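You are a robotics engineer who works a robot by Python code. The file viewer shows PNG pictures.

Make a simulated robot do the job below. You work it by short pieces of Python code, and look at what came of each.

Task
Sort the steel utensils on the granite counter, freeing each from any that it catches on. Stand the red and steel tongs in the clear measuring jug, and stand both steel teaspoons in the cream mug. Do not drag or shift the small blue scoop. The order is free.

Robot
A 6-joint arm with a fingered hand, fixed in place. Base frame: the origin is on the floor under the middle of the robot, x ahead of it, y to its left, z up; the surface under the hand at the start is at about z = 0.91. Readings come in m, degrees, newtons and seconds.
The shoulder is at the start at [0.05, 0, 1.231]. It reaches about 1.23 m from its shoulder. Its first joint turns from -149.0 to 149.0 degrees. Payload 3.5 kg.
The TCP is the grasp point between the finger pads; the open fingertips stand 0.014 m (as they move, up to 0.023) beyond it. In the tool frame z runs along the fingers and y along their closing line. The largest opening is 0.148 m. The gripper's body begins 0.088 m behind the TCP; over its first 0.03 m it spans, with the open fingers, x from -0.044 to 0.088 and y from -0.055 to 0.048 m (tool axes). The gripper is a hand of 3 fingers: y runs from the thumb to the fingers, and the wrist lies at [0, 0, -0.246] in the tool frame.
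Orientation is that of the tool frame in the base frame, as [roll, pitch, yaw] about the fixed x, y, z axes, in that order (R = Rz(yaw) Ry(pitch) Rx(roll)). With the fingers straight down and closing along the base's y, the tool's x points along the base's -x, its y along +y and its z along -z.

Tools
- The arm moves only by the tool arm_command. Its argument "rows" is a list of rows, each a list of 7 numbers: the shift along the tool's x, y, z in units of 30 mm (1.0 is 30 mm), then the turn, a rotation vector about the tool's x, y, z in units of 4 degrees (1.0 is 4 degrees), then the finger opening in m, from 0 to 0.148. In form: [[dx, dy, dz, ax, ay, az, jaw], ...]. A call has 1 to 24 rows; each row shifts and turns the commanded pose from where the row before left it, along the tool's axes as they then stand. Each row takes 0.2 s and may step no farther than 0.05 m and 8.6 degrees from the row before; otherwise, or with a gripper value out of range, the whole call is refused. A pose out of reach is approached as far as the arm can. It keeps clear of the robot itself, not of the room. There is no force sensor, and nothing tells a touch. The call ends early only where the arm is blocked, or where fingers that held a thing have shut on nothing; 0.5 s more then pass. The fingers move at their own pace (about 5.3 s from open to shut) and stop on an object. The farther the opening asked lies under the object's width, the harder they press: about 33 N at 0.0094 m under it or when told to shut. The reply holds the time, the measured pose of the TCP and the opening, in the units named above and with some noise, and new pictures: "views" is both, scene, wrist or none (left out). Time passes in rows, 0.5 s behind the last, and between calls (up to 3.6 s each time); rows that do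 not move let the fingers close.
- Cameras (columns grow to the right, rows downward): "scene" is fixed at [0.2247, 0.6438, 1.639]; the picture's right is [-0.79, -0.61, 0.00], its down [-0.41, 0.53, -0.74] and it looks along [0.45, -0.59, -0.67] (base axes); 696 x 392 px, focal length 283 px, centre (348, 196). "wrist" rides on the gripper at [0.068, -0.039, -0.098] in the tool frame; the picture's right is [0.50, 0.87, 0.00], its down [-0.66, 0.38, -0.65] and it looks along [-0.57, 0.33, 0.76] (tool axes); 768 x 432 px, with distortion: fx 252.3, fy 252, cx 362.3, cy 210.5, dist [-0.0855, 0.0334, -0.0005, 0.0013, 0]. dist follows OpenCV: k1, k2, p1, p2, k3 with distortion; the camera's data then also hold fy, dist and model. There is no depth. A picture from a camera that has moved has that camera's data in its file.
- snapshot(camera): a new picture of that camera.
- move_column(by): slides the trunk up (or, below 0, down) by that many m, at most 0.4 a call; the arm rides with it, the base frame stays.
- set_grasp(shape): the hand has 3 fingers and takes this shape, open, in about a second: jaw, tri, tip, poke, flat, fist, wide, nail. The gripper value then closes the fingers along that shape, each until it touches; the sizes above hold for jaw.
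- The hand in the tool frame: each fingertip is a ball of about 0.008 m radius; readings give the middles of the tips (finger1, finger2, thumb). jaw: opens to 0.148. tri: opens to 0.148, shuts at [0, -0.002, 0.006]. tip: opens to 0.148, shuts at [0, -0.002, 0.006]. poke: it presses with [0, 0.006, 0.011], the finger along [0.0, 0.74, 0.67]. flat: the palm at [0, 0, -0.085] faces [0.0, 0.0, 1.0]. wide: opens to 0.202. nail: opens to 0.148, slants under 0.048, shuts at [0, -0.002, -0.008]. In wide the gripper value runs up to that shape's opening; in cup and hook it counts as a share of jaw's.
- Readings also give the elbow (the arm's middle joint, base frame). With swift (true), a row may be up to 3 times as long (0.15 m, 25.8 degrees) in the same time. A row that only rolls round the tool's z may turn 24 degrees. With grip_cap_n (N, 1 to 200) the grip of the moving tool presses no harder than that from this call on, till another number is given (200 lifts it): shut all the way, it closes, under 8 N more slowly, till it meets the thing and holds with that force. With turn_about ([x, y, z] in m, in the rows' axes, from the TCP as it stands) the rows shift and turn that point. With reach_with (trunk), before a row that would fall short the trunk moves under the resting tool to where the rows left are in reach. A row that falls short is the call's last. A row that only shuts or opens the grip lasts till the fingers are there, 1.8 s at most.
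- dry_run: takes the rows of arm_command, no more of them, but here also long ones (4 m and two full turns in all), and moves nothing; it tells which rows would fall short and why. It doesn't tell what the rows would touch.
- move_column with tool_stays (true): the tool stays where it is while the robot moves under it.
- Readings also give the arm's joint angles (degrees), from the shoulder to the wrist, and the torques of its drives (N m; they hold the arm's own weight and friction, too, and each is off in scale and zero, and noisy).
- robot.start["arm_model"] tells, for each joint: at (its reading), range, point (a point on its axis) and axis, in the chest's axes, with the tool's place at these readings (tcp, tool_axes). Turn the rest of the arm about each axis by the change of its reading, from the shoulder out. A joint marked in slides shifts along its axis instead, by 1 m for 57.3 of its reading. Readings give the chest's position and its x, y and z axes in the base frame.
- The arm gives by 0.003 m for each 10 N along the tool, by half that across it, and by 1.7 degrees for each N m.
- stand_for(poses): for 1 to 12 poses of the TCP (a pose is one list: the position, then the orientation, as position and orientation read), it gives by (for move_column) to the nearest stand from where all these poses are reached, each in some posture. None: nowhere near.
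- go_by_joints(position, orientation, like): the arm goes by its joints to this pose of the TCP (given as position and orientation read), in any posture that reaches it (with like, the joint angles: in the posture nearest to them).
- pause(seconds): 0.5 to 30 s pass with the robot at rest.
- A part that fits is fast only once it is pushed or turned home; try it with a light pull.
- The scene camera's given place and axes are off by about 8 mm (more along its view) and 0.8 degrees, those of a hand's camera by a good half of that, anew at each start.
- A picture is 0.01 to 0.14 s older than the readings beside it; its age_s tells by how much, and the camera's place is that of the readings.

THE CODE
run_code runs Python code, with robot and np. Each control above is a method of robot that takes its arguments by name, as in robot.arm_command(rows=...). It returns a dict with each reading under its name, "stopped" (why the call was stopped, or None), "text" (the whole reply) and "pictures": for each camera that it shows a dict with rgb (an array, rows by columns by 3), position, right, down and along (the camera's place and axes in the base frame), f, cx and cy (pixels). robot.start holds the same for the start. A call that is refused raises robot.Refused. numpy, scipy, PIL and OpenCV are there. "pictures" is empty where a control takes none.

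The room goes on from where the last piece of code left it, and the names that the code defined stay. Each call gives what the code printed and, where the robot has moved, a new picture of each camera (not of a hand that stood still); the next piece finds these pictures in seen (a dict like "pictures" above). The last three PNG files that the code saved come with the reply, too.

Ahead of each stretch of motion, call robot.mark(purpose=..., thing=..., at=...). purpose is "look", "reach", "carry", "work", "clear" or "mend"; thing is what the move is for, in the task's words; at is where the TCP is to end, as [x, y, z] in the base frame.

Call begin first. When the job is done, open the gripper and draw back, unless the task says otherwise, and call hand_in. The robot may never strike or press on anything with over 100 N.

Request:
begin()

```text
The code runs in /workdir/runs/start0.
t: 0.0
position: [0.8426, -0.2563, 0.9855]
orientation: [-179.9, 0.0, -179.9]
finger_gap: 0.1479
shape: jaw
fingertips: [[0.0712, 0.0408, 0.0054], [-0.0717, 0.0409, 0.0058], [-0.0003, -0.0811, 0.0057]]
joint angles: [17.9, 0.0, 9.7, 12.8, 0.0, -90.0, -107.9]
joint torques: [0.0, 0.04, -0.02, -0.19, -0.04, 0.01, 0.0]
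elbow: [0.7477, -0.2294, 1.2316]
trunk travel left (down, up): [-0.746, 0.224]
chest position: [-0.0002, 0.0013, 1.2318]
chest axes: [[1.0, 0.0, 0.0], [0.0, 1.0, 0.0], [0.0, 0.0, 1.0]]
at 0 s; pictures: scene, wrist
```

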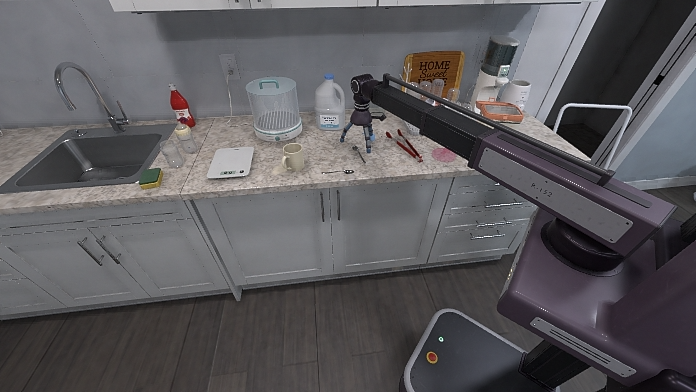

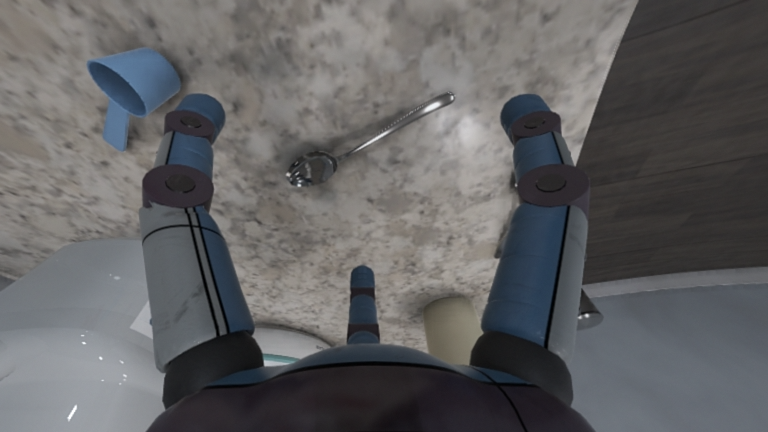

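```python
from PIL import Image
s=robot.start
for k,v in s.items():
    if k!='pictures': print(k,v)
for c,p in s['pictures'].items():
    print(c,{k:v for k,v in p.items() if k!='rgb'})
im=Image.fromarray(s['pictures']['scene']['rgb'])
im.crop((250,50,550,200)).resize((1500,750),Image.LANCZOS).save('a.png')
Image.fromarray(s['pictures']['wrist']['rgb']).resize((1536,864),Image.LANCZOS).save('b.png')
```

```text
stopped None
text t: 0.0
position: [0.8426, -0.2563, 0.9855]
orientation: [-179.9, 0.0, -179.9]
finger_gap: 0.1479
shape: jaw
fingertips: [[0.0712, 0.0408, 0.0054], [-0.0717, 0.0409, 0.0058], [-0.0003, -0.0811, 0.0057]]
joint angles: [17.9, 0.0, 9.7, 12.8, 0.0, -90.0, -107.9]
joint torques: [0.0, 0.04, -0.02, -0.19, -0.04, 0.01, 0.0]
elbow: [0.7477, -0.2294, 1.2316]
trunk travel left (down, up): [-0.746, 0.224]
chest position: [-0.0002, 0.0013, 1.2318]
chest axes: [[1.0, 0.0, 0.0], [0.0, 1.0, 0.0], [0.0, 0.0, 1.0]]
t 0.0
position [0.8426, -0.2563, 0.9855]
orientation [-179.9, 0.0, -179.9]
finger_gap 0.1479
shape jaw
fingertips [[0.0712, 0.0408, 0.0054], [-0.0717, 0.0409, 0.0058], [-0.0003, -0.0811, 0.0057]]
joint angles [17.9, 0.0, 9.7, 12.8, 0.0, -90.0, -107.9]
joint torques [0.0, 0.04, -0.02, -0.19, -0.04, 0.01, 0.0]
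elbow [0.7477, -0.2294, 1.2316]
trunk travel left (down, up) [-0.746, 0.224]
chest position [-0.0002, 0.0013, 1.2318]
chest axes [[1.0, 0.0, 0.0], [0.0, 1.0, 0.0], [0.0, 0.0, 1.0]]
arm_model {'at': [17.95, 0.0, 9.72, 12.84, -0.01, -90.0, -107.94], 'range': [[-147.0, 147.0], [0.0, 0.0], [0.0, 16.0], [0.0, 16.0], [-164.0, 164.0], [-115.0, 115.0], [-172.0, 172.0]], 'point': [[0.05, 0.0, -0.1099], [0.05, 0.0, 0.0001], [0.5159, -0.1509, 0.0001], [0.748, -0.2261, 0.0001], [0.748, -0.2261, 0.0001], [0.8431, -0.2569, 0.0001], [0.8431, -0.2569, -0.0649]], 'axis': [[0.0, 0.0, -1.0], [0.0, 0.0, 0.0], [0.9513, -0.3082, 0.0], [0.9513, -0.3082, 0.0], [0.9513, -0.3082, 0.0], [-0.3082, -0.9513, 0.0001], [-0.0001, -0.0001, -1.0]], 'slides': [False, False, True, True, False, False, False], 'tcp': [0.8431, -0.2569, -0.2456], 'tool_axes': [[-1.0, 0.0001, 0.0001], [0.0001, 1.0, -0.0001], [-0.0001, -0.0001, -1.0]]}
scene {'position': array([0.2247, 0.6438, 1.639 ]), 'right': array([-0.7946, -0.6071,  0.    ]), 'down': array([-0.4062,  0.5317, -0.7432]), 'along': array([ 0.4512, -0.5906, -0.6691]), 'f': 283.2, 'cx': 348.0, 'cy': 196.0, 'age_s': 0.083}
wrist {'position': array([ 0.7724, -0.2964,  1.0824]), 'right': array([-5.002e-01,  8.659e-01,  5.000e-04]), 'down': array([0.6556, 0.3783, 0.6535]), 'along': array([ 0.5656,  0.3272, -0.7569]), 'f': 252.3, 'cx': 362.3, 'cy': 210.5, 'fy': 252.0, 'dist': array([-0.0855,  0.0334, -0.0005,  0.0013,  0.    ]), 'model': 'radial', 'age_s': 0.028}
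at 0 s; pictures: a.png, b.png
```

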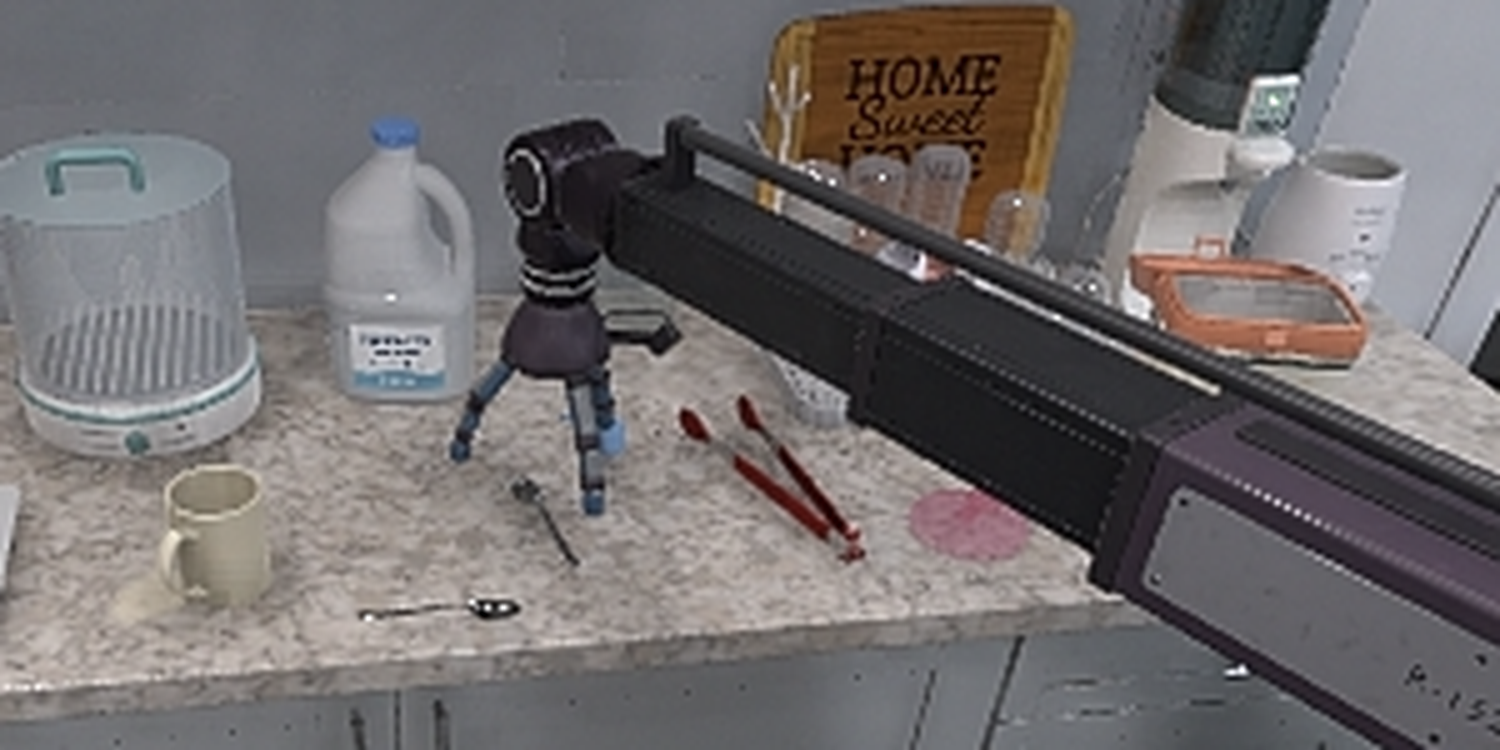

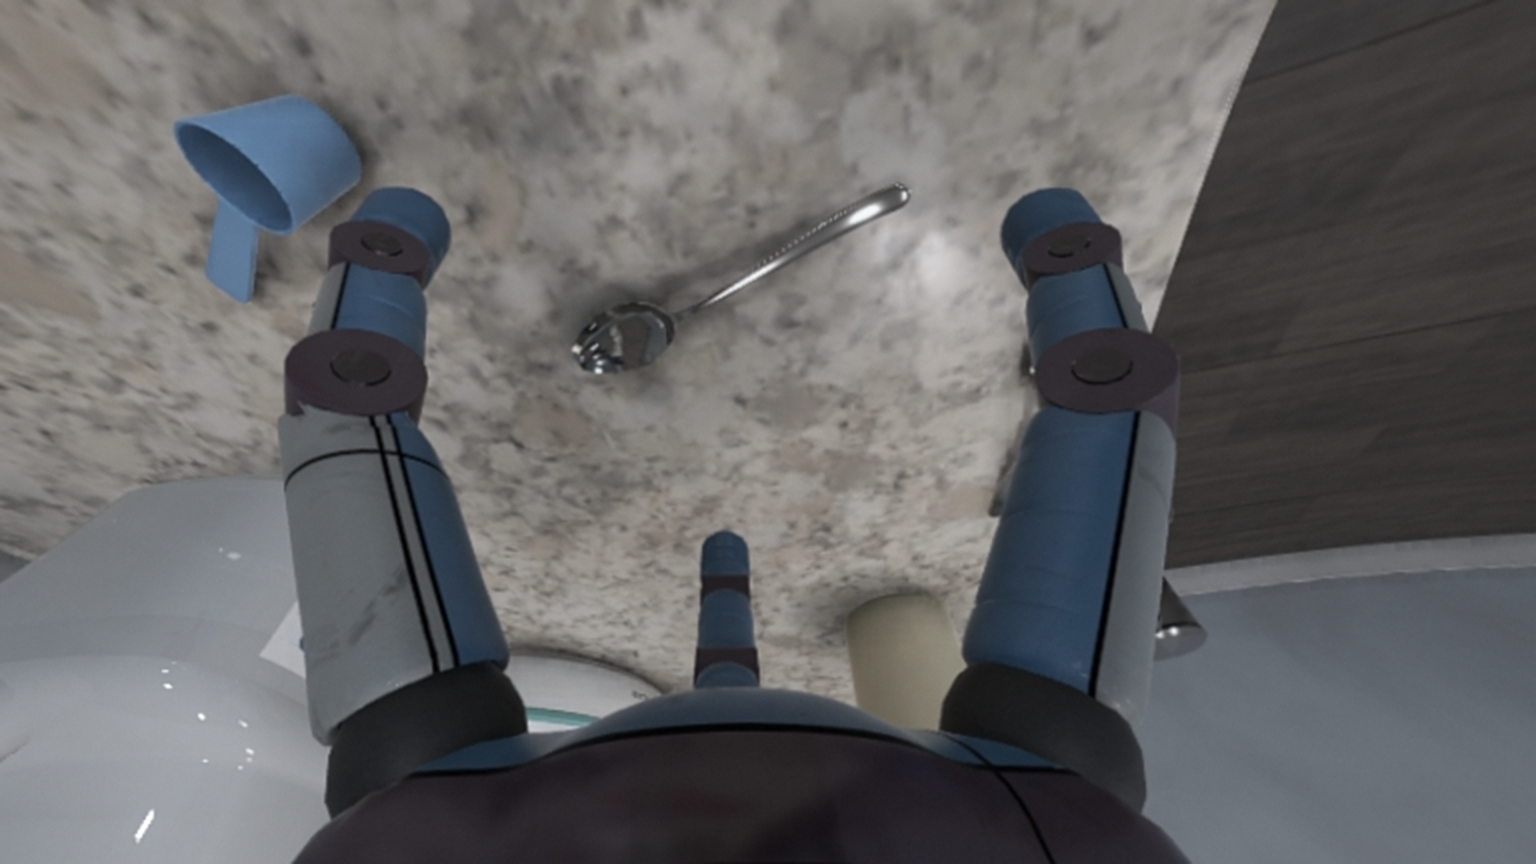

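```python
import cv2
from scipy.spatial.transform import Rotation as Rot
def ray(p,u,v):
    if 'dist' in p:
        K=np.array([[p['f'],0,p['cx']],[0,p['fy'],p['cy']],[0,0,1.]])
        x,y=cv2.undistortPointsIter(np.array([[[u,v]]],float),K,np.array(p['dist'],float),None,None,(3,100,1e-9))[0,0]
    else:
        x,y=(u-p['cx'])/p['f'],(v-p['cy'])/p['f']
    d=x*np.array(p['right'])+y*np.array(p['down'])+np.array(p['along'])
    return np.array(p['position'],float),d/np.linalg.norm(d)
def onz(p,u,v,z=0.91):
    o,d=ray(p,u,v); return o+d*(z-o[2])/d[2]
def proj(p,P):
    P=np.atleast_2d(P)-np.array(p['position'])
    c=np.stack([P@p['right'],P@p['down'],P@p['along']],1)
    if 'dist' in p:
        K=np.array([[p['f'],0,p['cx']],[0,p['fy'],p['cy']],[0,0,1.]])
        return cv2.projectPoints(c,np.zeros(3),np.zeros(3),K,np.array(p['dist'],float))[0][:,0]
    return np.stack([p['cx']+p['f']*c[:,0]/c[:,2],p['cy']+p['f']*c[:,1]/c[:,2]],1)
def tri(obs):
    A=np.zeros((3,3));b=np.zeros(3);rs=[ray(*o) for o in obs]
    for o,d in rs:
        M=np.eye(3)-np.outer(d,d);A+=M;b+=M@o
    X=np.linalg.solve(A,b)
    return X,[round(float(np.linalg.norm(np.cross(X-o,d))),4) for o,d in rs]
def crop(rgb,box,k,name,grid=0):
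    im=Image.fromarray(np.clip(rgb,0,255).astype(np.uint8)).crop(box)
    im=im.resize((im.width*k,im.height*k),Image.BICUBIC)
    if grid:
        a=np.array(im)
        for u in range((box[0]//grid+1)*grid,box[2],grid):
            x=int((u-box[0]+.5)*k); cv2.line(a,(x,0),(x,8),(255,255,0),1); cv2.putText(a,str(u),(x-12,22),0,.4,(255,255,0),1)
        for v in range((box[1]//grid+1)*grid,box[3],grid):
            y=int((v-box[1]+.5)*k); cv2.line(a,(0,y),(8,y),(255,255,0),1); cv2.putText(a,str(v),(10,y+4),0,.4,(255,255,0),1)
        im=Image.fromarray(a)
    im.save(name)
np.set_printoptions(precision=4,suppress=True)
sn=[robot.snapshot(camera='scene') for i in range(6)]
print([x['t'] for x in sn] if 't' in sn[0] else sn[0]['text'])
S0=dict(sn[0]['pictures']['scene']); S0['rgb']=np.mean([x['pictures']['scene']['rgb'] for x in sn],0)
W0=s['pictures']['wrist']
crop(S0['rgb'],(360,70,490,180),10,'a.png',10)
crop(S0['rgb'],(265,120,395,190),11,'b.png',10)
for n,(u,v) in dict(bowl=(311,168),tip=(287,179),neck=(340,158),end=(454,96),scoop=(160,75)).items(): print(n,onz(W0,u,v))
for n,(u,v) in dict(b1=(355,148),e1=(365,162),b2=(349,171),e2=(322,173),mug=(295,167),t1=(388,134),t2=(399,132),te=(420,160),jug=(414,132),pink=(443,154)).items(): print(n,onz(S0,u,v))
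```

```text
taken
bowl [ 0.883  -0.2794  0.91  ]
tip [ 0.9025 -0.2926  0.91  ]
neck [ 0.8636 -0.2634  0.91  ]
end [ 0.7844 -0.2195  0.91  ]
scoop [ 0.8668 -0.3916  0.91  ]
b1 [ 0.8964 -0.29    0.91  ]
e1 [ 0.7933 -0.2247  0.91  ]
b2 [ 0.8097 -0.1289  0.91  ]
e2 [ 0.8919 -0.0484  0.91  ]
mug [ 1.0133 -0.0095  0.91  ]
t1 [ 0.8407 -0.4974  0.91  ]
t2 [ 0.8064 -0.5492  0.91  ]
te [ 0.6063 -0.387   0.91  ]
jug [ 0.7452 -0.5959  0.91  ]
pink [ 0.5441 -0.4951  0.91  ]
at 0 s; pictures: a.png, b.png
```

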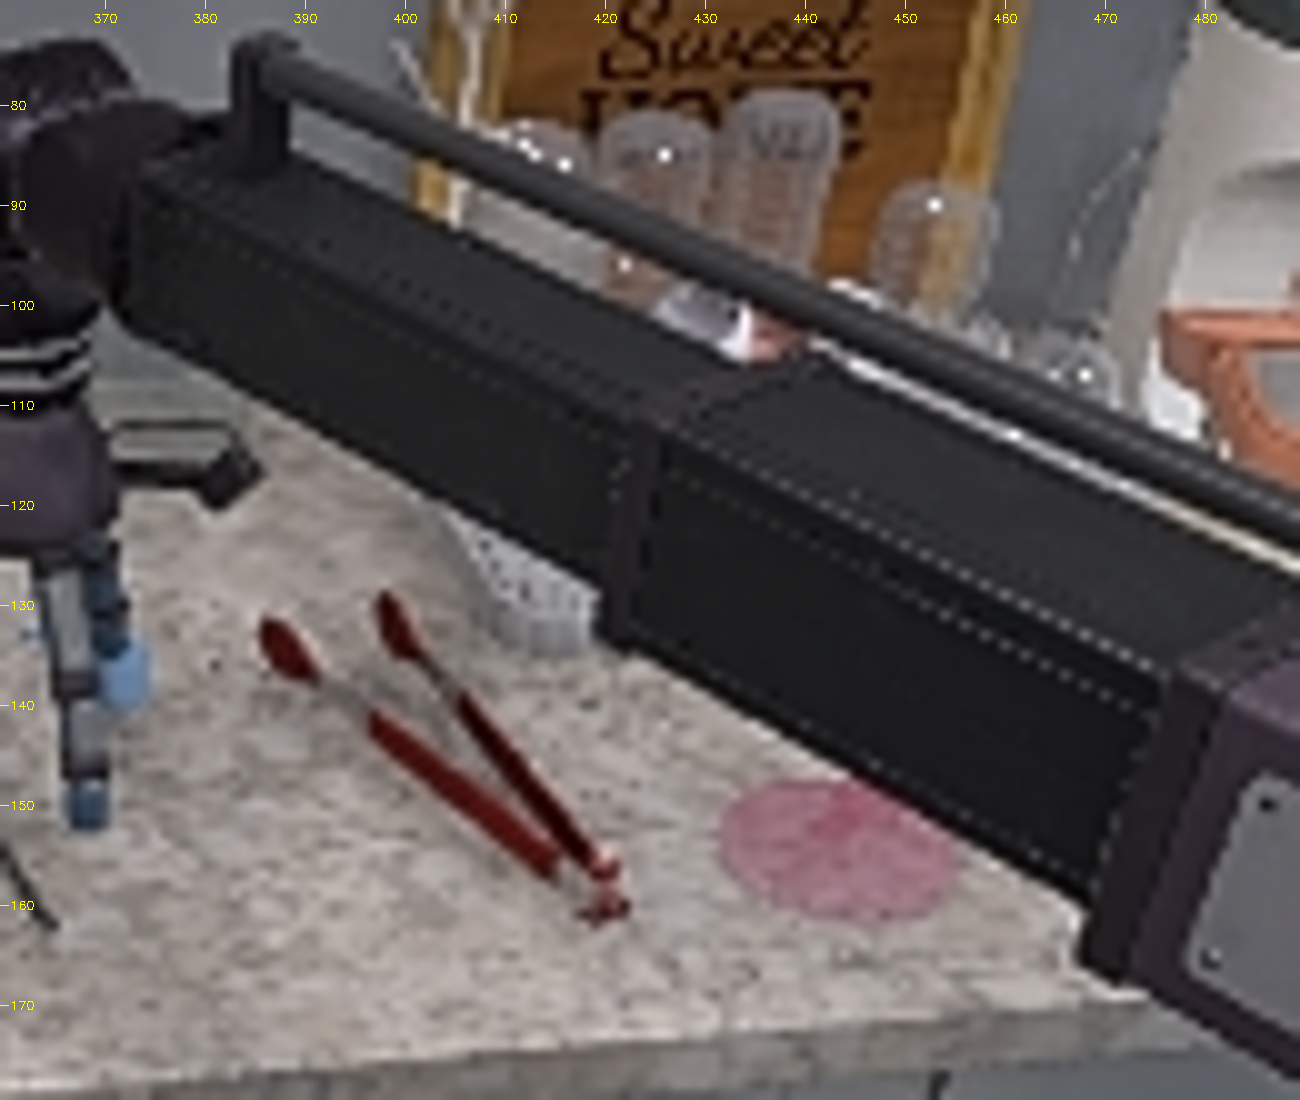

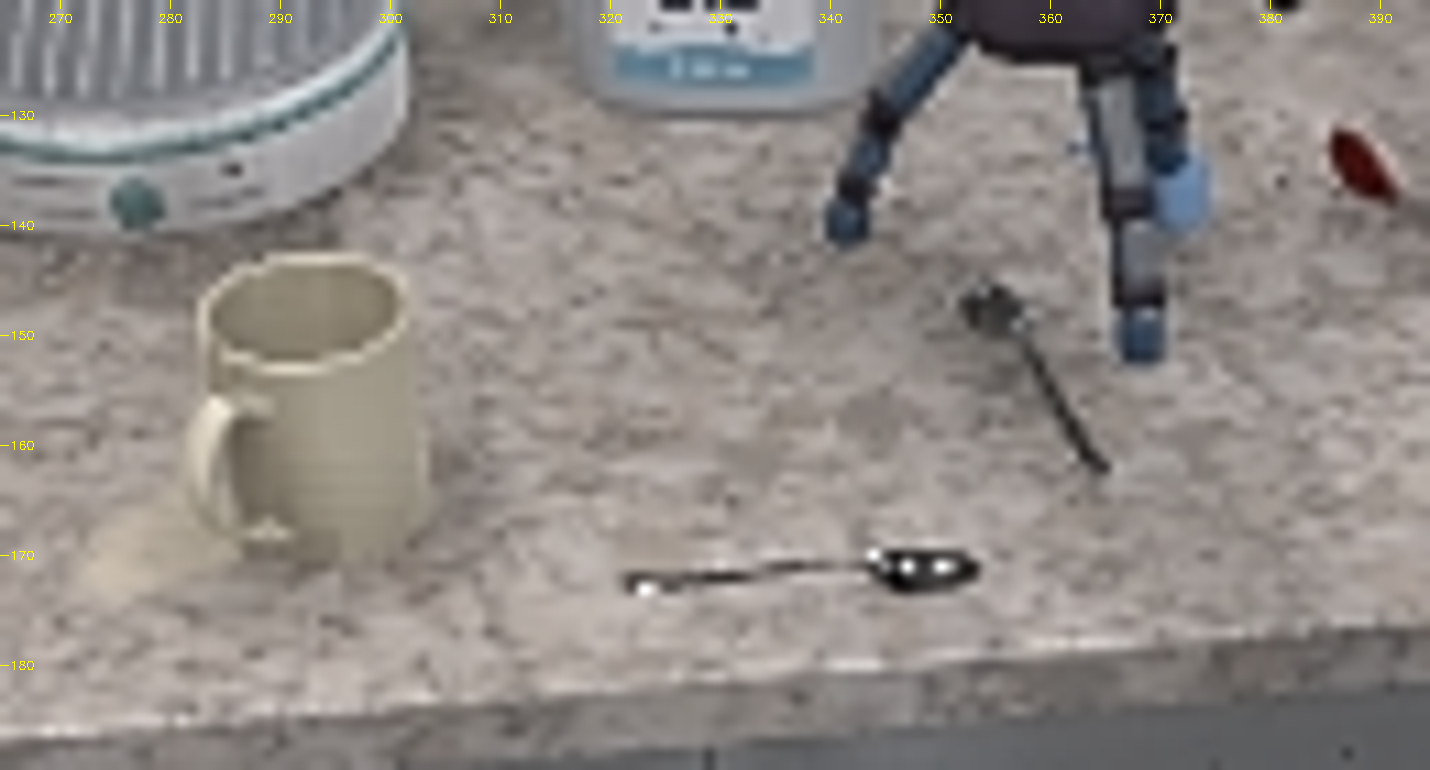

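```python
from scipy.spatial.transform import Slerp
from scipy.optimize import least_squares
def RM(o): return Rot.from_euler('xyz',o,degrees=True).as_matrix()
def EU(R): return Rot.from_matrix(R).as_euler('xyz',degrees=True)
def Rt(az,tilt=0):
    # tool x toward azimuth az; tilt lifts tool x (fingers swing toward az)
    a=np.radians(az);t=np.radians(tilt);h=np.array([np.cos(a),np.sin(a),0]);u=np.array([0,0,1.])
    x=h*np.cos(t)+u*np.sin(t); z=h*np.sin(t)-u*np.cos(t)
    return np.stack([x,np.cross(z,x),z],1)
cur=dict(p=np.array(s['position']),R=RM(s['orientation']))
def rows_from(poses,p=None,R=None):
    p=cur['p'] if p is None else p; R=cur['R'] if R is None else R
    rows=[]
    for q,Q,j in poses:
        d=R.T@(np.array(q)-p)/0.03; a=np.degrees(Rot.from_matrix(R.T@Q).as_rotvec())/4
        rows.append([*map(float,d),*map(float,a),float(j)]); p,R=np.array(q),Q
    return rows
def line(p1,R1,j,n,p0=None,R0=None,ease=True):
    p0=cur['p'] if p0 is None else np.array(p0); R0=cur['R'] if R0 is None else R0
    sl=Slerp([0,1],Rot.from_matrix([R0,R1])); out=[]
    for i in range(1,n+1):
        t=i/n
        if ease: t=0.5*t+0.5*(3*t*t-2*t**3)
        out.append((p0+(np.array(p1)-p0)*t,sl(min(t,1)).as_matrix(),j))
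    return out
log=[]
def show(r):
    for k in ['t','stopped','position','orientation','finger_gap','fingertips','joint angles','joint torques','chest position']: print(k,r.get(k))
def go(poses,quiet=False,**kw):
    r=robot.arm_command(rows=rows_from(poses),**kw)
    if r['stopped'] is None: cur['p'],cur['R']=np.array(poses[-1][0]),poses[-1][1]
    else:
        cur['p'],cur['R']=np.array(r['position']),RM(r['orientation']); print(r['text'])
    log.append(r)
    if not quiet: show(r); print('cmd',cur['p'],EU(cur['R']))
    return r
# mug fit from the scene picture
rim=[(283.2,148.5),(286,145),(293,143.0),(299,143.8),(301.3,146.8),(298,151),(290,153.3),(285,152.2)]
bot=[(290,170.3),(295,170.7),(300,169),(303,166)]
def res(x):
    cx,cy,r,h=x
    return [np.linalg.norm(onz(S0,u,v,0.91+h)[:2]-[cx,cy])-r for u,v in rim]+[np.linalg.norm(onz(S0,u,v)[:2]-[cx,cy])-r for u,v in bot]
f=least_squares(res,[1.01,-0.01,0.04,0.1]);print('mug',f.x,np.array(f.fun))
print('water',onz(S0,320,129),onz(S0,342,129),'sterilizer front',onz(S0,275,141),onz(S0,297,135))
print('edge',onz(S0,270,185.5),onz(S0,390,176.5),onz(S0,470,169))
tips=[np.array(s['position'])+RM(s['orientation'])@np.array(t) for t in s['fingertips']]
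print(proj(S0,tips),proj(W0,tips))
print(robot.dry_run(rows=rows_from([([0.815,-0.238,0.912],Rt(148),.02),([0.815,-0.238,1.0],Rt(148),.02),([0.9,-0.12,1.12],Rt(100,35),.02),([1.0,-0.01,1.14],Rt(50,75),.02),([1.0,-0.01,1.04],Rt(50,75),.02)]))['text'])
crop(W0['rgb'],(270,70,480,210),7,'a.png',10)
```

```text
mug [ 1.0228 -0.0173  0.0383  0.089 ] [-0.002  -0.0014  0.0006  0.0025  0.0002 -0.0022  0.0017  0.0016  0.0005
  0.0008 -0.001  -0.0013]
water [ 1.1497 -0.3262  0.91  ] [ 1.0584 -0.3959  0.91  ] sterilizer front [ 1.2456 -0.1027  0.91  ] [ 1.2011 -0.2095  0.91  ]
edge [1.0032 0.1403 0.91  ] [ 0.651  -0.2024  0.91  ] [ 0.4046 -0.4564  0.91  ]
[[368.7129 151.1543]
 [342.0763 140.5106]
 [370.7432 134.31  ]] [[528.1434 123.3811]
 [361.3047 287.0291]
 [197.5178 126.3878]]
would fall short: row 1, 2, 3, 4, 5 (row 1: the arm can't take that pose from this posture; short by 0.08 m and 31.0 degrees; no clear posture reaches the last pose from here; with reach_with the robot looks for a place from which the rows are in reach)
fingertips at the last pose, as now bent (base frame): [[1.048, -0.019, 1.107], [1.024, -0.047, 0.97], [0.942, 0.046, 1.039]]
at 0 s; pictures: scene, wrist, a.png
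```

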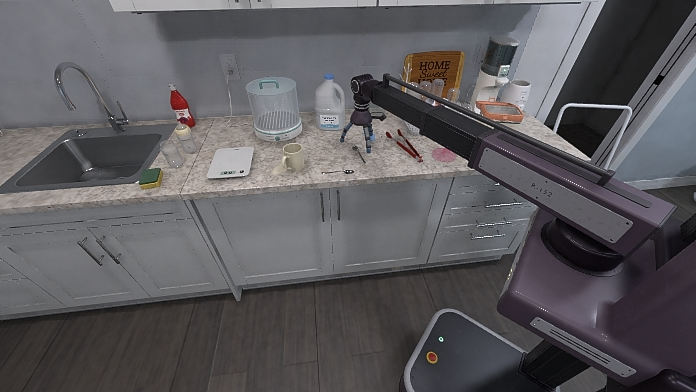

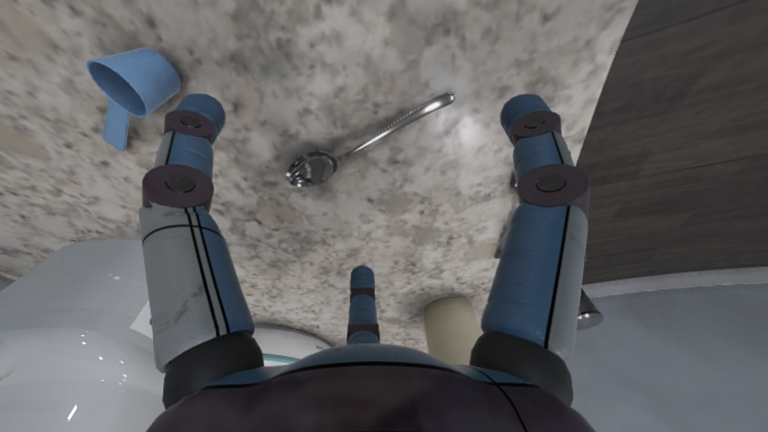

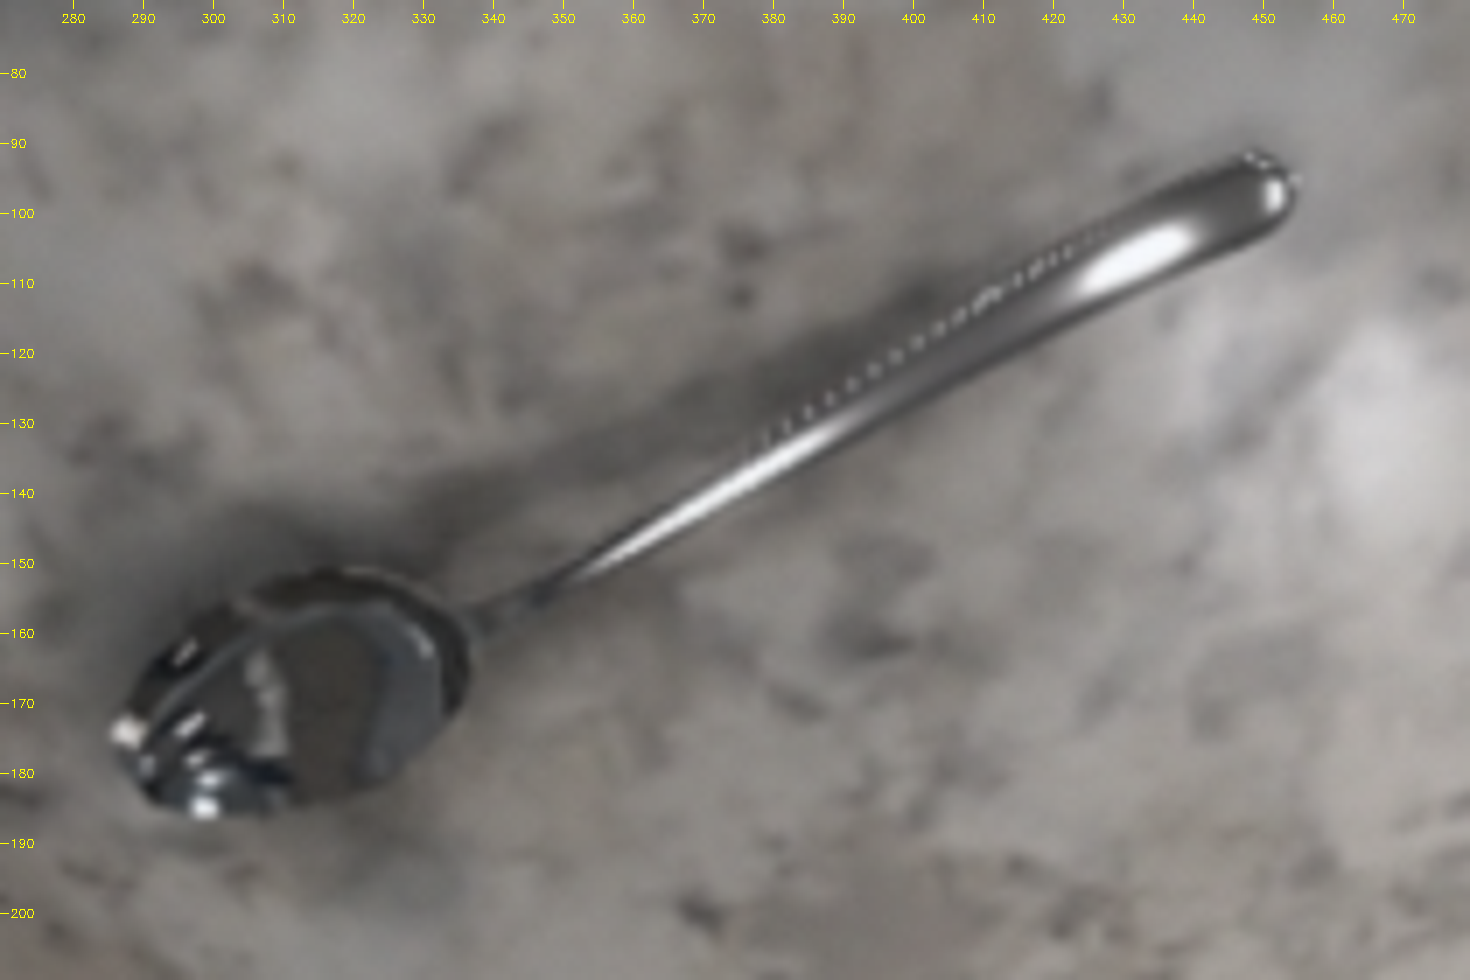

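```python
for dz in [0,-0.005,-0.02,-0.03,-0.04,-0.05,-0.06,0.02,0.04,0.05,0.06,0.1]:
    print(dz,robot.dry_run(rows=rows_from([([0.815,-0.238,0.9855+dz],Rt(148),.02)]))['text'].split('\n')[0])
print(robot.dry_run(rows=rows_from(line([0.815,-0.238,0.912],Rt(148),.02,10)))['text'])
print(robot.stand_for(poses=[[0.815,-0.238,0.912,*EU(Rt(148))]])['text'])
print(robot.stand_for(poses=[[1.02,-0.017,1.04,*EU(Rt(50,70))]])['text'])
print(robot.stand_for(poses=[[1.02,-0.017,1.12,*EU(Rt(50,70))]])['text'])
```

```text
0 every row is in reach
-0.005 would fall short: row 1 (row 1: the arm can't take that pose from this posture; short by 0.018 m and 16.0 degrees; no clear posture reaches the last pose from here; with reach_with the robot looks for a place from which the rows are in reach)
-0.02 would fall short: row 1 (row 1: the arm can't take that pose from this posture; short by 0.036 m and 29.0 degrees; no clear posture reaches the last pose from here; with reach_with the robot looks for a place from which the rows are in reach)
-0.03 would fall short: row 1 (row 1: the arm can't take that pose from this posture; short by 0.042 m and 29.0 degrees; no clear posture reaches the last pose from here; with reach_with the robot looks for a place from which the rows are in reach)
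-0.04 would fall short: row 1 (row 1: the arm can't take that pose from this posture; short by 0.051 m and 31.0 degrees; no clear posture reaches the last pose from here; with reach_with the robot looks for a place from which the rows are in reach)
-0.05 would fall short: row 1 (row 1: the arm can't take that pose from this posture; short by 0.059 m and 31.0 degrees; the last pose is in reach with the trunk moved by -0.05 m; with reach_with the robot looks for a place from which the rows are in reach)
-0.06 would fall short: row 1 (row 1: the arm can't take that pose from this posture; short by 0.068 m and 31.0 degrees; no clear posture reaches the last pose from here; with reach_with the robot looks for a place from which the rows are in reach)
0.02 would fall short: row 1 (row 1: the arm can't take that pose from this posture; short by 0.037 m and 29.0 degrees; no clear posture reaches the last pose from here; with reach_with the robot looks for a place from which the rows are in reach)
0.04 would fall short: row 1 (row 1: the arm can't take that pose from this posture; short by 0.052 m and 31.0 degrees; no clear posture reaches the last pose from here; with reach_with the robot looks for a place from which the rows are in reach)
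0.05 would fall short: row 1 (row 1: the arm can't take that pose from this posture; short by 0.06 m and 31.0 degrees; the last pose is in reach with the trunk moved by 0.05 m; with reach_with the robot looks for a place from which the rows are in reach)
0.06 would fall short: row 1 (row 1: the arm can't take that pose from this posture; short by 0.069 m and 31.0 degrees; no clear posture reaches the last pose from here; with reach_with the robot looks for a place from which the rows are in reach)
0.1 would fall short: row 1 (row 1: the arm can't take that pose from this posture; short by 0.106 m and 32.0 degrees; the last pose is in reach with the trunk moved by 0.1 m; with reach_with the robot looks for a place from which the rows are in reach)
would fall short: row 1, 2, 3, 4, 5, 6, 7, 8, 9, 10 (row 1: the arm can't take that pose from this posture; short by 0.005 m and 2.0 degrees; no clear posture reaches the last pose from here; with reach_with the robot looks for a place from which the rows are in reach)
fingertips at the last pose, as now bent (base frame): [[0.777, -0.166, 0.906], [0.897, -0.242, 0.906], [0.772, -0.308, 0.906]]
by: None
by: None
by: None
at 0 s; pictures: scene, wrist
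```

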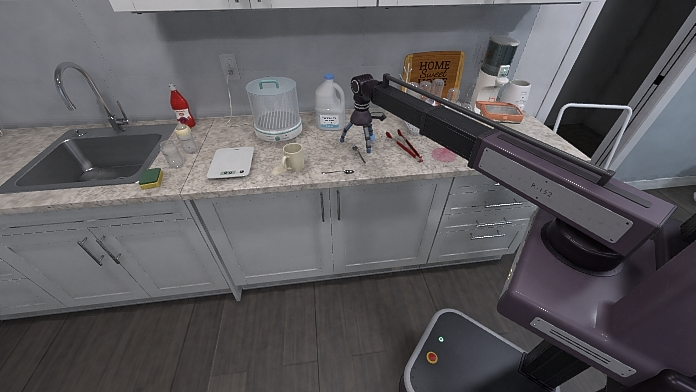

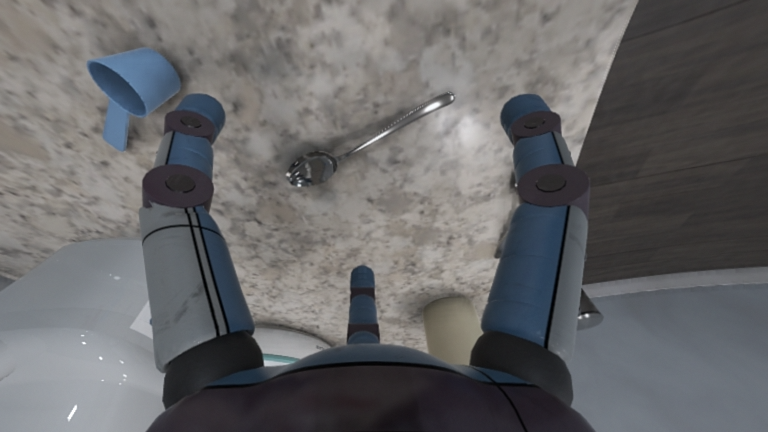

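```python
neck=onz(W0,340,158,0.918); end=onz(W0,454,95,0.912)
d=(end-neck); az1=np.degrees(np.arctan2(d[1],d[0])); d/=np.linalg.norm(d)
g1=end-d*0.03; print(neck,end,az1,g1)
robot.mark(purpose='reach',thing='first steel teaspoon',at=[g1[0],g1[1],0.912])
r=robot.set_grasp(shape='nail'); show(r)
r=go(line([g1[0],g1[1],0.95],Rt(az1),0.03,10))
```

```text
[ 0.8594 -0.2649  0.918 ] [ 0.7838 -0.2208  0.912 ] 149.73556053331407 [ 0.8097 -0.2359  0.9141]
t 0.9
stopped None
position [0.8426, -0.2563, 0.9855]
orientation [-179.9, 0.0, -179.9]
finger_gap 0.1479
fingertips [[0.0712, 0.0408, 0.0054], [-0.0717, 0.0409, 0.0058], [-0.0003, -0.0811, 0.0057]]
joint angles [17.9, 0.0, 9.7, 12.8, 0.0, -90.0, -107.9]
joint torques [-0.05, 0.04, -0.02, 0.26, -0.02, -0.01, -0.01]
chest position [-0.0002, 0.0013, 1.2318]
t 1.9
stopped None
position [0.8407, -0.2549, 0.9847]
orientation [180.0, -0.1, 177.9]
finger_gap 0.1059
fingertips [[0.0474, 0.0273, 0.0063], [-0.048, 0.0278, 0.0058], [-0.0001, -0.0627, 0.0054]]
joint angles [17.9, 0.0, 9.6, 12.8, 0.0, -90.0, -105.9]
joint torques [0.3, 0.03, -0.2, -0.13, -0.04, -0.02, 0.02]
chest position [-0.0002, 0.0013, 1.2318]
cmd [ 0.8097 -0.2359  0.95  ] [180.       0.     149.7356]
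at 2 s; pictures: scene, wrist
```

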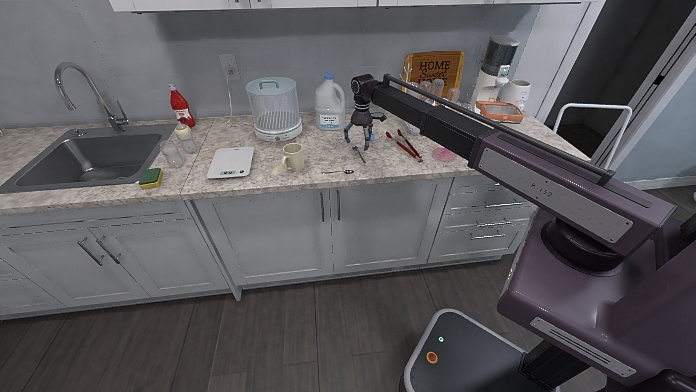

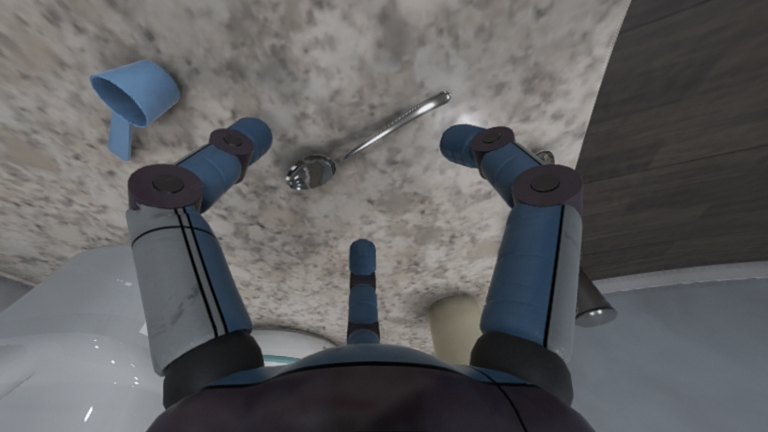

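```python
print(r['text']); print([k for k in r]); print([m for m in dir(robot) if not m.startswith('_')])
```

```text
t: 1.9
position: [0.8407, -0.2549, 0.9847]
orientation: [180.0, -0.1, 177.9]
finger_gap: 0.1059
shape: nail
fingertips: [[0.0474, 0.0273, 0.0063], [-0.048, 0.0278, 0.0058], [-0.0001, -0.0627, 0.0054]]
joint angles: [17.9, 0.0, 9.6, 12.8, 0.0, -90.0, -105.9]
joint torques: [0.3, 0.03, -0.2, -0.13, -0.04, -0.02, 0.02]
elbow: [0.7471, -0.2262, 1.23]
out of reach, approached as far as the arm can: row 2 (row 2: the arm can't take that pose from this posture; short by 0.004 m and 2.0 degrees)
joints allow a turn about the tool's z of: [270.0, -60.0]
trunk travel left (down, up): [-0.746, 0.224]
chest position: [-0.0002, 0.0013, 1.2318]
chest axes: [[1.0, 0.0, 0.0], [0.0, 1.0, 0.0], [0.0, 0.0, 1.0]]
['stopped', 'text', 't', 'position', 'orientation', 'finger_gap', 'shape', 'fingertips', 'joint angles', 'joint torques', 'elbow', 'out of reach, approached as far as the arm can', "joints allow a turn about the tool's z of", 'trunk travel left (down, up)', 'chest position', 'chest axes', 'pictures']
['Refused', 'start']
at 2 s; pictures: none, as the robot has not moved
```

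```python
L=0.2457
def wrist(p,R): return np.array(p)-L*R[:,2]
def sync(r,R=None):
    cur['p']=np.array(r['position']); cur['R']=RM(r['orientation']) if R is None else R
def wline(xy,R1,j,n,p0=None,R0=None,ease=True):
    # TCP to xy with rotation R1, the wrist keeping its height
    p0=cur['p'] if p0 is None else np.array(p0); R0=cur['R'] if R0 is None else R0
    wz=wrist(p0,R0)[2]
    out=[]
    for q,Q,jj in line([xy[0],xy[1],0],R1,j,n,p0,R0,ease):
        q=q.copy(); q[2]=wz+L*Q[2,2]; out.append((q,Q,jj))
    return out
def go(poses,quiet=False,check=True,**kw):
    rows=rows_from(poses)
    if check:
        t=robot.dry_run(rows=rows)['text']
        if 'every row is in reach' not in t: raise RuntimeError(t)
    r=robot.arm_command(rows=rows,**kw)
    if r['stopped'] is None and 'out of reach' not in r['text']: cur['p'],cur['R']=np.array(poses[-1][0]),poses[-1][1]
    else:
        sync(r); print('!!!',r['text'])
    log.append(r)
    if not quiet: show(r); print('cmd',cur['p'],EU(cur['R']))
    return r
def col(by,quiet=False):
    r=robot.move_column(by=float(by)); cur['p']=cur['p']+[0,0,by]; log.append(r)
    if r['stopped'] is not None: print('!!!',r['text'])
    if not quiet: show(r); print('cmd',cur['p'])
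    return r
sync(r,Rt(177.9)); cur['p'][2]=0.9853
r=go(wline(g1,Rt(az1),0.03,6),views='wrist'); W1=r['pictures']['wrist']
r=col(-0.04); print(r['text'])
W2=robot.snapshot(camera='wrist')['pictures']['wrist']
```

```text
t 5.0
stopped None
position [0.8102, -0.2359, 0.9853]
orientation [-179.9, 0.0, 149.9]
finger_gap 0.0311
fingertips [[0.0202, 0.0119, -0.0092], [-0.0197, 0.0123, -0.0091], [0.0004, -0.024, -0.0074]]
joint angles [17.2, 0.0, 8.7, 11.7, -0.1, -89.9, -77.0]
joint torques [-0.21, 0.04, 0.24, 0.29, -0.01, -0.08, -0.04]
chest position [-0.0002, 0.0013, 1.2318]
cmd [ 0.8097 -0.2359  0.9853] [180.       0.     149.7356]
t 6.0
stopped None
position [0.8099, -0.2356, 0.9441]
orientation [180.0, 0.0, 149.9]
finger_gap 0.0311
fingertips [[0.0202, 0.0119, -0.0092], [-0.0197, 0.0123, -0.0091], [0.0004, -0.024, -0.0074]]
joint angles [17.2, 0.0, 8.7, 11.7, 0.0, -89.9, -77.1]
joint torques [-0.04, 0.04, -0.16, 0.22, -0.02, -0.02, 0.0]
chest position [-0.0008, 0.0008, 1.1921]
cmd [ 0.8097 -0.2359  0.9453]
t: 6.0
position: [0.8099, -0.2356, 0.9441]
orientation: [180.0, 0.0, 149.9]
finger_gap: 0.0311
shape: nail
fingertips: [[0.0202, 0.0119, -0.0092], [-0.0197, 0.0123, -0.0091], [0.0004, -0.024, -0.0074]]
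joint angles: [17.2, 0.0, 8.7, 11.7, 0.0, -89.9, -77.1]
joint torques: [-0.04, 0.04, -0.16, 0.22, -0.02, -0.02, 0.0]
elbow: [0.7171, -0.2062, 1.1922]
trunk travel left (down, up): [-0.706, 0.264]
chest position: [-0.0008, 0.0008, 1.1921]
chest axes: [[1.0, 0.0, 0.0], [0.0, 1.0, 0.0], [0.0, 0.0, 1.0]]
at 6 s; pictures: scene, wrist
```

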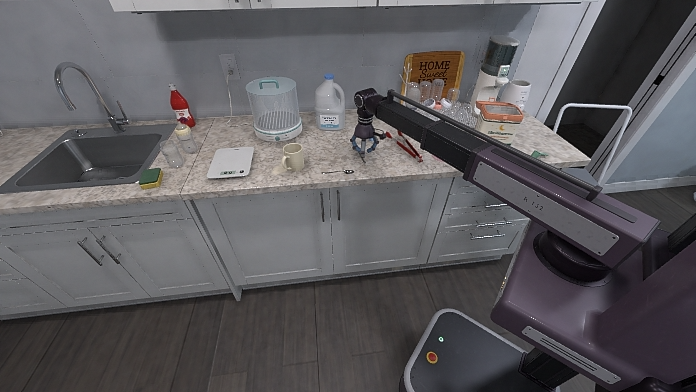

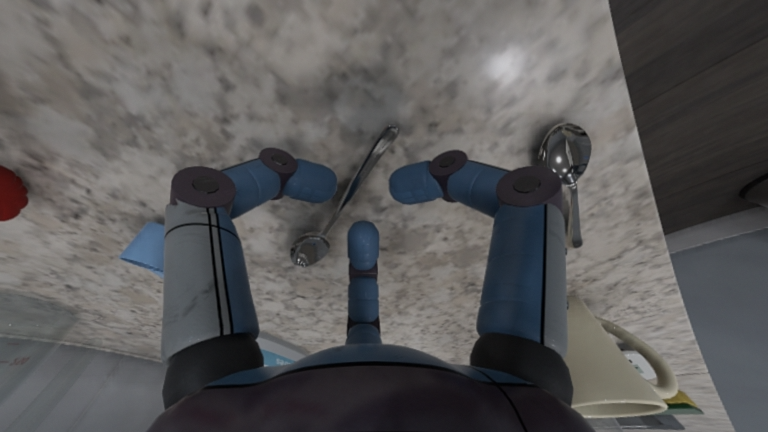

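```python
def topdown(p,x0,x1,y0,y1,z=0.91,res=0.0005):
    xs=np.arange(x1,x0,-res); ys=np.arange(y1,y0,-res)
    X,Y=np.meshgrid(xs,ys,indexing='ij'); P=np.stack([X.ravel(),Y.ravel(),np.full(X.size,z)],1)
    Pc=P-p['position']; c=np.stack([Pc@p['right'],Pc@p['down'],Pc@p['along']],1)
    x=c[:,0]/c[:,2];y=c[:,1]/c[:,2]
    if 'dist' in p:
        k1,k2,p1,p2,k3=p['dist'];r2=x*x+y*y;g=1+k1*r2+k2*r2*r2
        x,y=x*g+2*p1*x*y+p2*(r2+2*x*x),y*g+p1*(r2+2*y*y)+2*p2*x*y
    u=p['cx']+p['f']*x;v=p['cy']+p.get('fy',p['f'])*y
    u[c[:,2]<0.01]=-100
    im=cv2.remap(np.clip(p['rgb'],0,255).astype(np.uint8),u.reshape(X.shape).astype(np.float32),v.reshape(X.shape).astype(np.float32),cv2.INTER_CUBIC)
    return im,xs,ys
def matches(pa,pb,box,res=0.0007,w=20,sr=14,thr=0.85):
    A,xs,ys=topdown(pa,*box,res=res);B,_,_=topdown(pb,*box,res=res)
    def hp(I):
        g=cv2.cvtColor(I,cv2.COLOR_RGB2GRAY).astype(np.float32); return cv2.GaussianBlur(g,(0,0),1)-cv2.GaussianBlur(g,(0,0),8)
    def ok(I):
        I=I.astype(int); return ((I[...,0]-I[...,2])>=0)&(I.sum(2)>130)&((I[...,0]-I[...,2])<45)&(I.sum(2)<640)
    a,b=hp(A),hp(B);ma,mb=ok(A),ok(B);out=[]
    for i in range(w+sr,len(xs)-w-sr,w):
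        for j in range(w+sr,len(ys)-w-sr,w):
            if ma[i-w:i+w+1,j-w:j+w+1].mean()<0.985 or mb[i-w:i+w+1,j-w:j+w+1].mean()<0.985: continue
            m=cv2.matchTemplate(b[i-w-sr:i+w+sr+1,j-w-sr:j+w+sr+1],a[i-w:i+w+1,j-w:j+w+1],cv2.TM_CCOEFF_NORMED)
            k,l=np.unravel_index(m.argmax(),m.shape)
            if m[k,l]<thr or k in(0,2*sr) or l in (0,2*sr): continue
            dk=0.5*(m[k-1,l]-m[k+1,l])/(m[k-1,l]-2*m[k,l]+m[k+1,l]);dl=0.5*(m[k,l-1]-m[k,l+1])/(m[k,l-1]-2*m[k,l]+m[k,l+1])
            PA=[xs[i],ys[j],0.91];PB=[xs[i]-(k+dk-sr)*res,ys[j]-(l+dl-sr)*res,0.91]
            out.append((proj(pa,PA)[0],proj(pb,PB)[0],np.array(PB)-PA))
    return out
def rays(p,uv):
    uv=np.array(uv,float).reshape(-1,1,2)
    K=np.array([[p['f'],0,p['cx']],[0,p.get('fy',p['f']),p['cy']],[0,0,1.]])
    xy=cv2.undistortPointsIter(uv,K,np.array(p.get('dist',np.zeros(5)),float),None,None,(3,60,1e-9))[:,0]
    return np.c_[xy,np.ones(len(xy))]
def fix(p,x):
    C=np.stack([p['right'],p['down'],p['along']],1); q=dict(p)
    q['position']=np.array(p['position'])+C@x[3:6]; C=C@Rot.from_rotvec(x[:3]).as_matrix()
    q['right'],q['down'],q['along']=C.T; return q
def hit(p,c,z):
    d=c@np.stack([p['right'],p['down'],p['along']]); return p['position']+d*((z-p['position'][2])/d[:,2])[:,None]
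pairs=[]
def addpair(a,b,box):
    m=matches(a,b,box); print(len(m),np.median([x[2] for x in m],0) if m else None)
    if len(m)>3: pairs.append((a,b,rays(a,[x[0] for x in m]),rays(b,[x[1] for x in m])))
for a,b in [(W0,W1),(W1,W2),(W0,W2)]: addpair(a,b,(0.62,1.05,-0.5,-0.02))
def calib():
    def res(x):
        o=[x[:3]/np.radians(0.5),x[3:6]/0.004,[(x[6]-0.91)/0.006]]
        for a,b,ca,cb in pairs:
            o.append(((hit(fix(a,x),ca,x[6])-hit(fix(b,x),cb,x[6]))[:,:2]/0.0015).ravel())
        return np.concatenate(o)
    f=least_squares(res,[0,0,0,0,0,0,0.91],loss='soft_l1',x_scale=0.01)
    print('rot',np.degrees(f.x[:3]),'tr',f.x[3:6],'z',f.x[6],'rms',np.std(f.fun[7:])*0.0015,'sd',np.sqrt(np.diag(np.linalg.inv(f.jac.T@f.jac))))
    return f.x
cal=calib()
crop(W2['rgb'],(270,110,440,280),6,'a.png',10)
crop(W1['rgb'],(270,80,440,250),6,'b.png',10)
Image.fromarray(W1['rgb']).save('c.png')
```

```text
68 [0.0005 0.0028 0.    ]
159 [-0.004   0.0011  0.    ]
57 [-0.0037  0.0026  0.    ]
rot [-0.0085  0.1532  0.2435] tr [-0.0065 -0.0004 -0.0061] z 0.9022354744320861 rms 0.00042448317755094554 sd [0.0017 0.0066 0.0074 0.0015 0.0033 0.0039 0.0051]
at 6 s; pictures: a.png, b.png, c.png
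```

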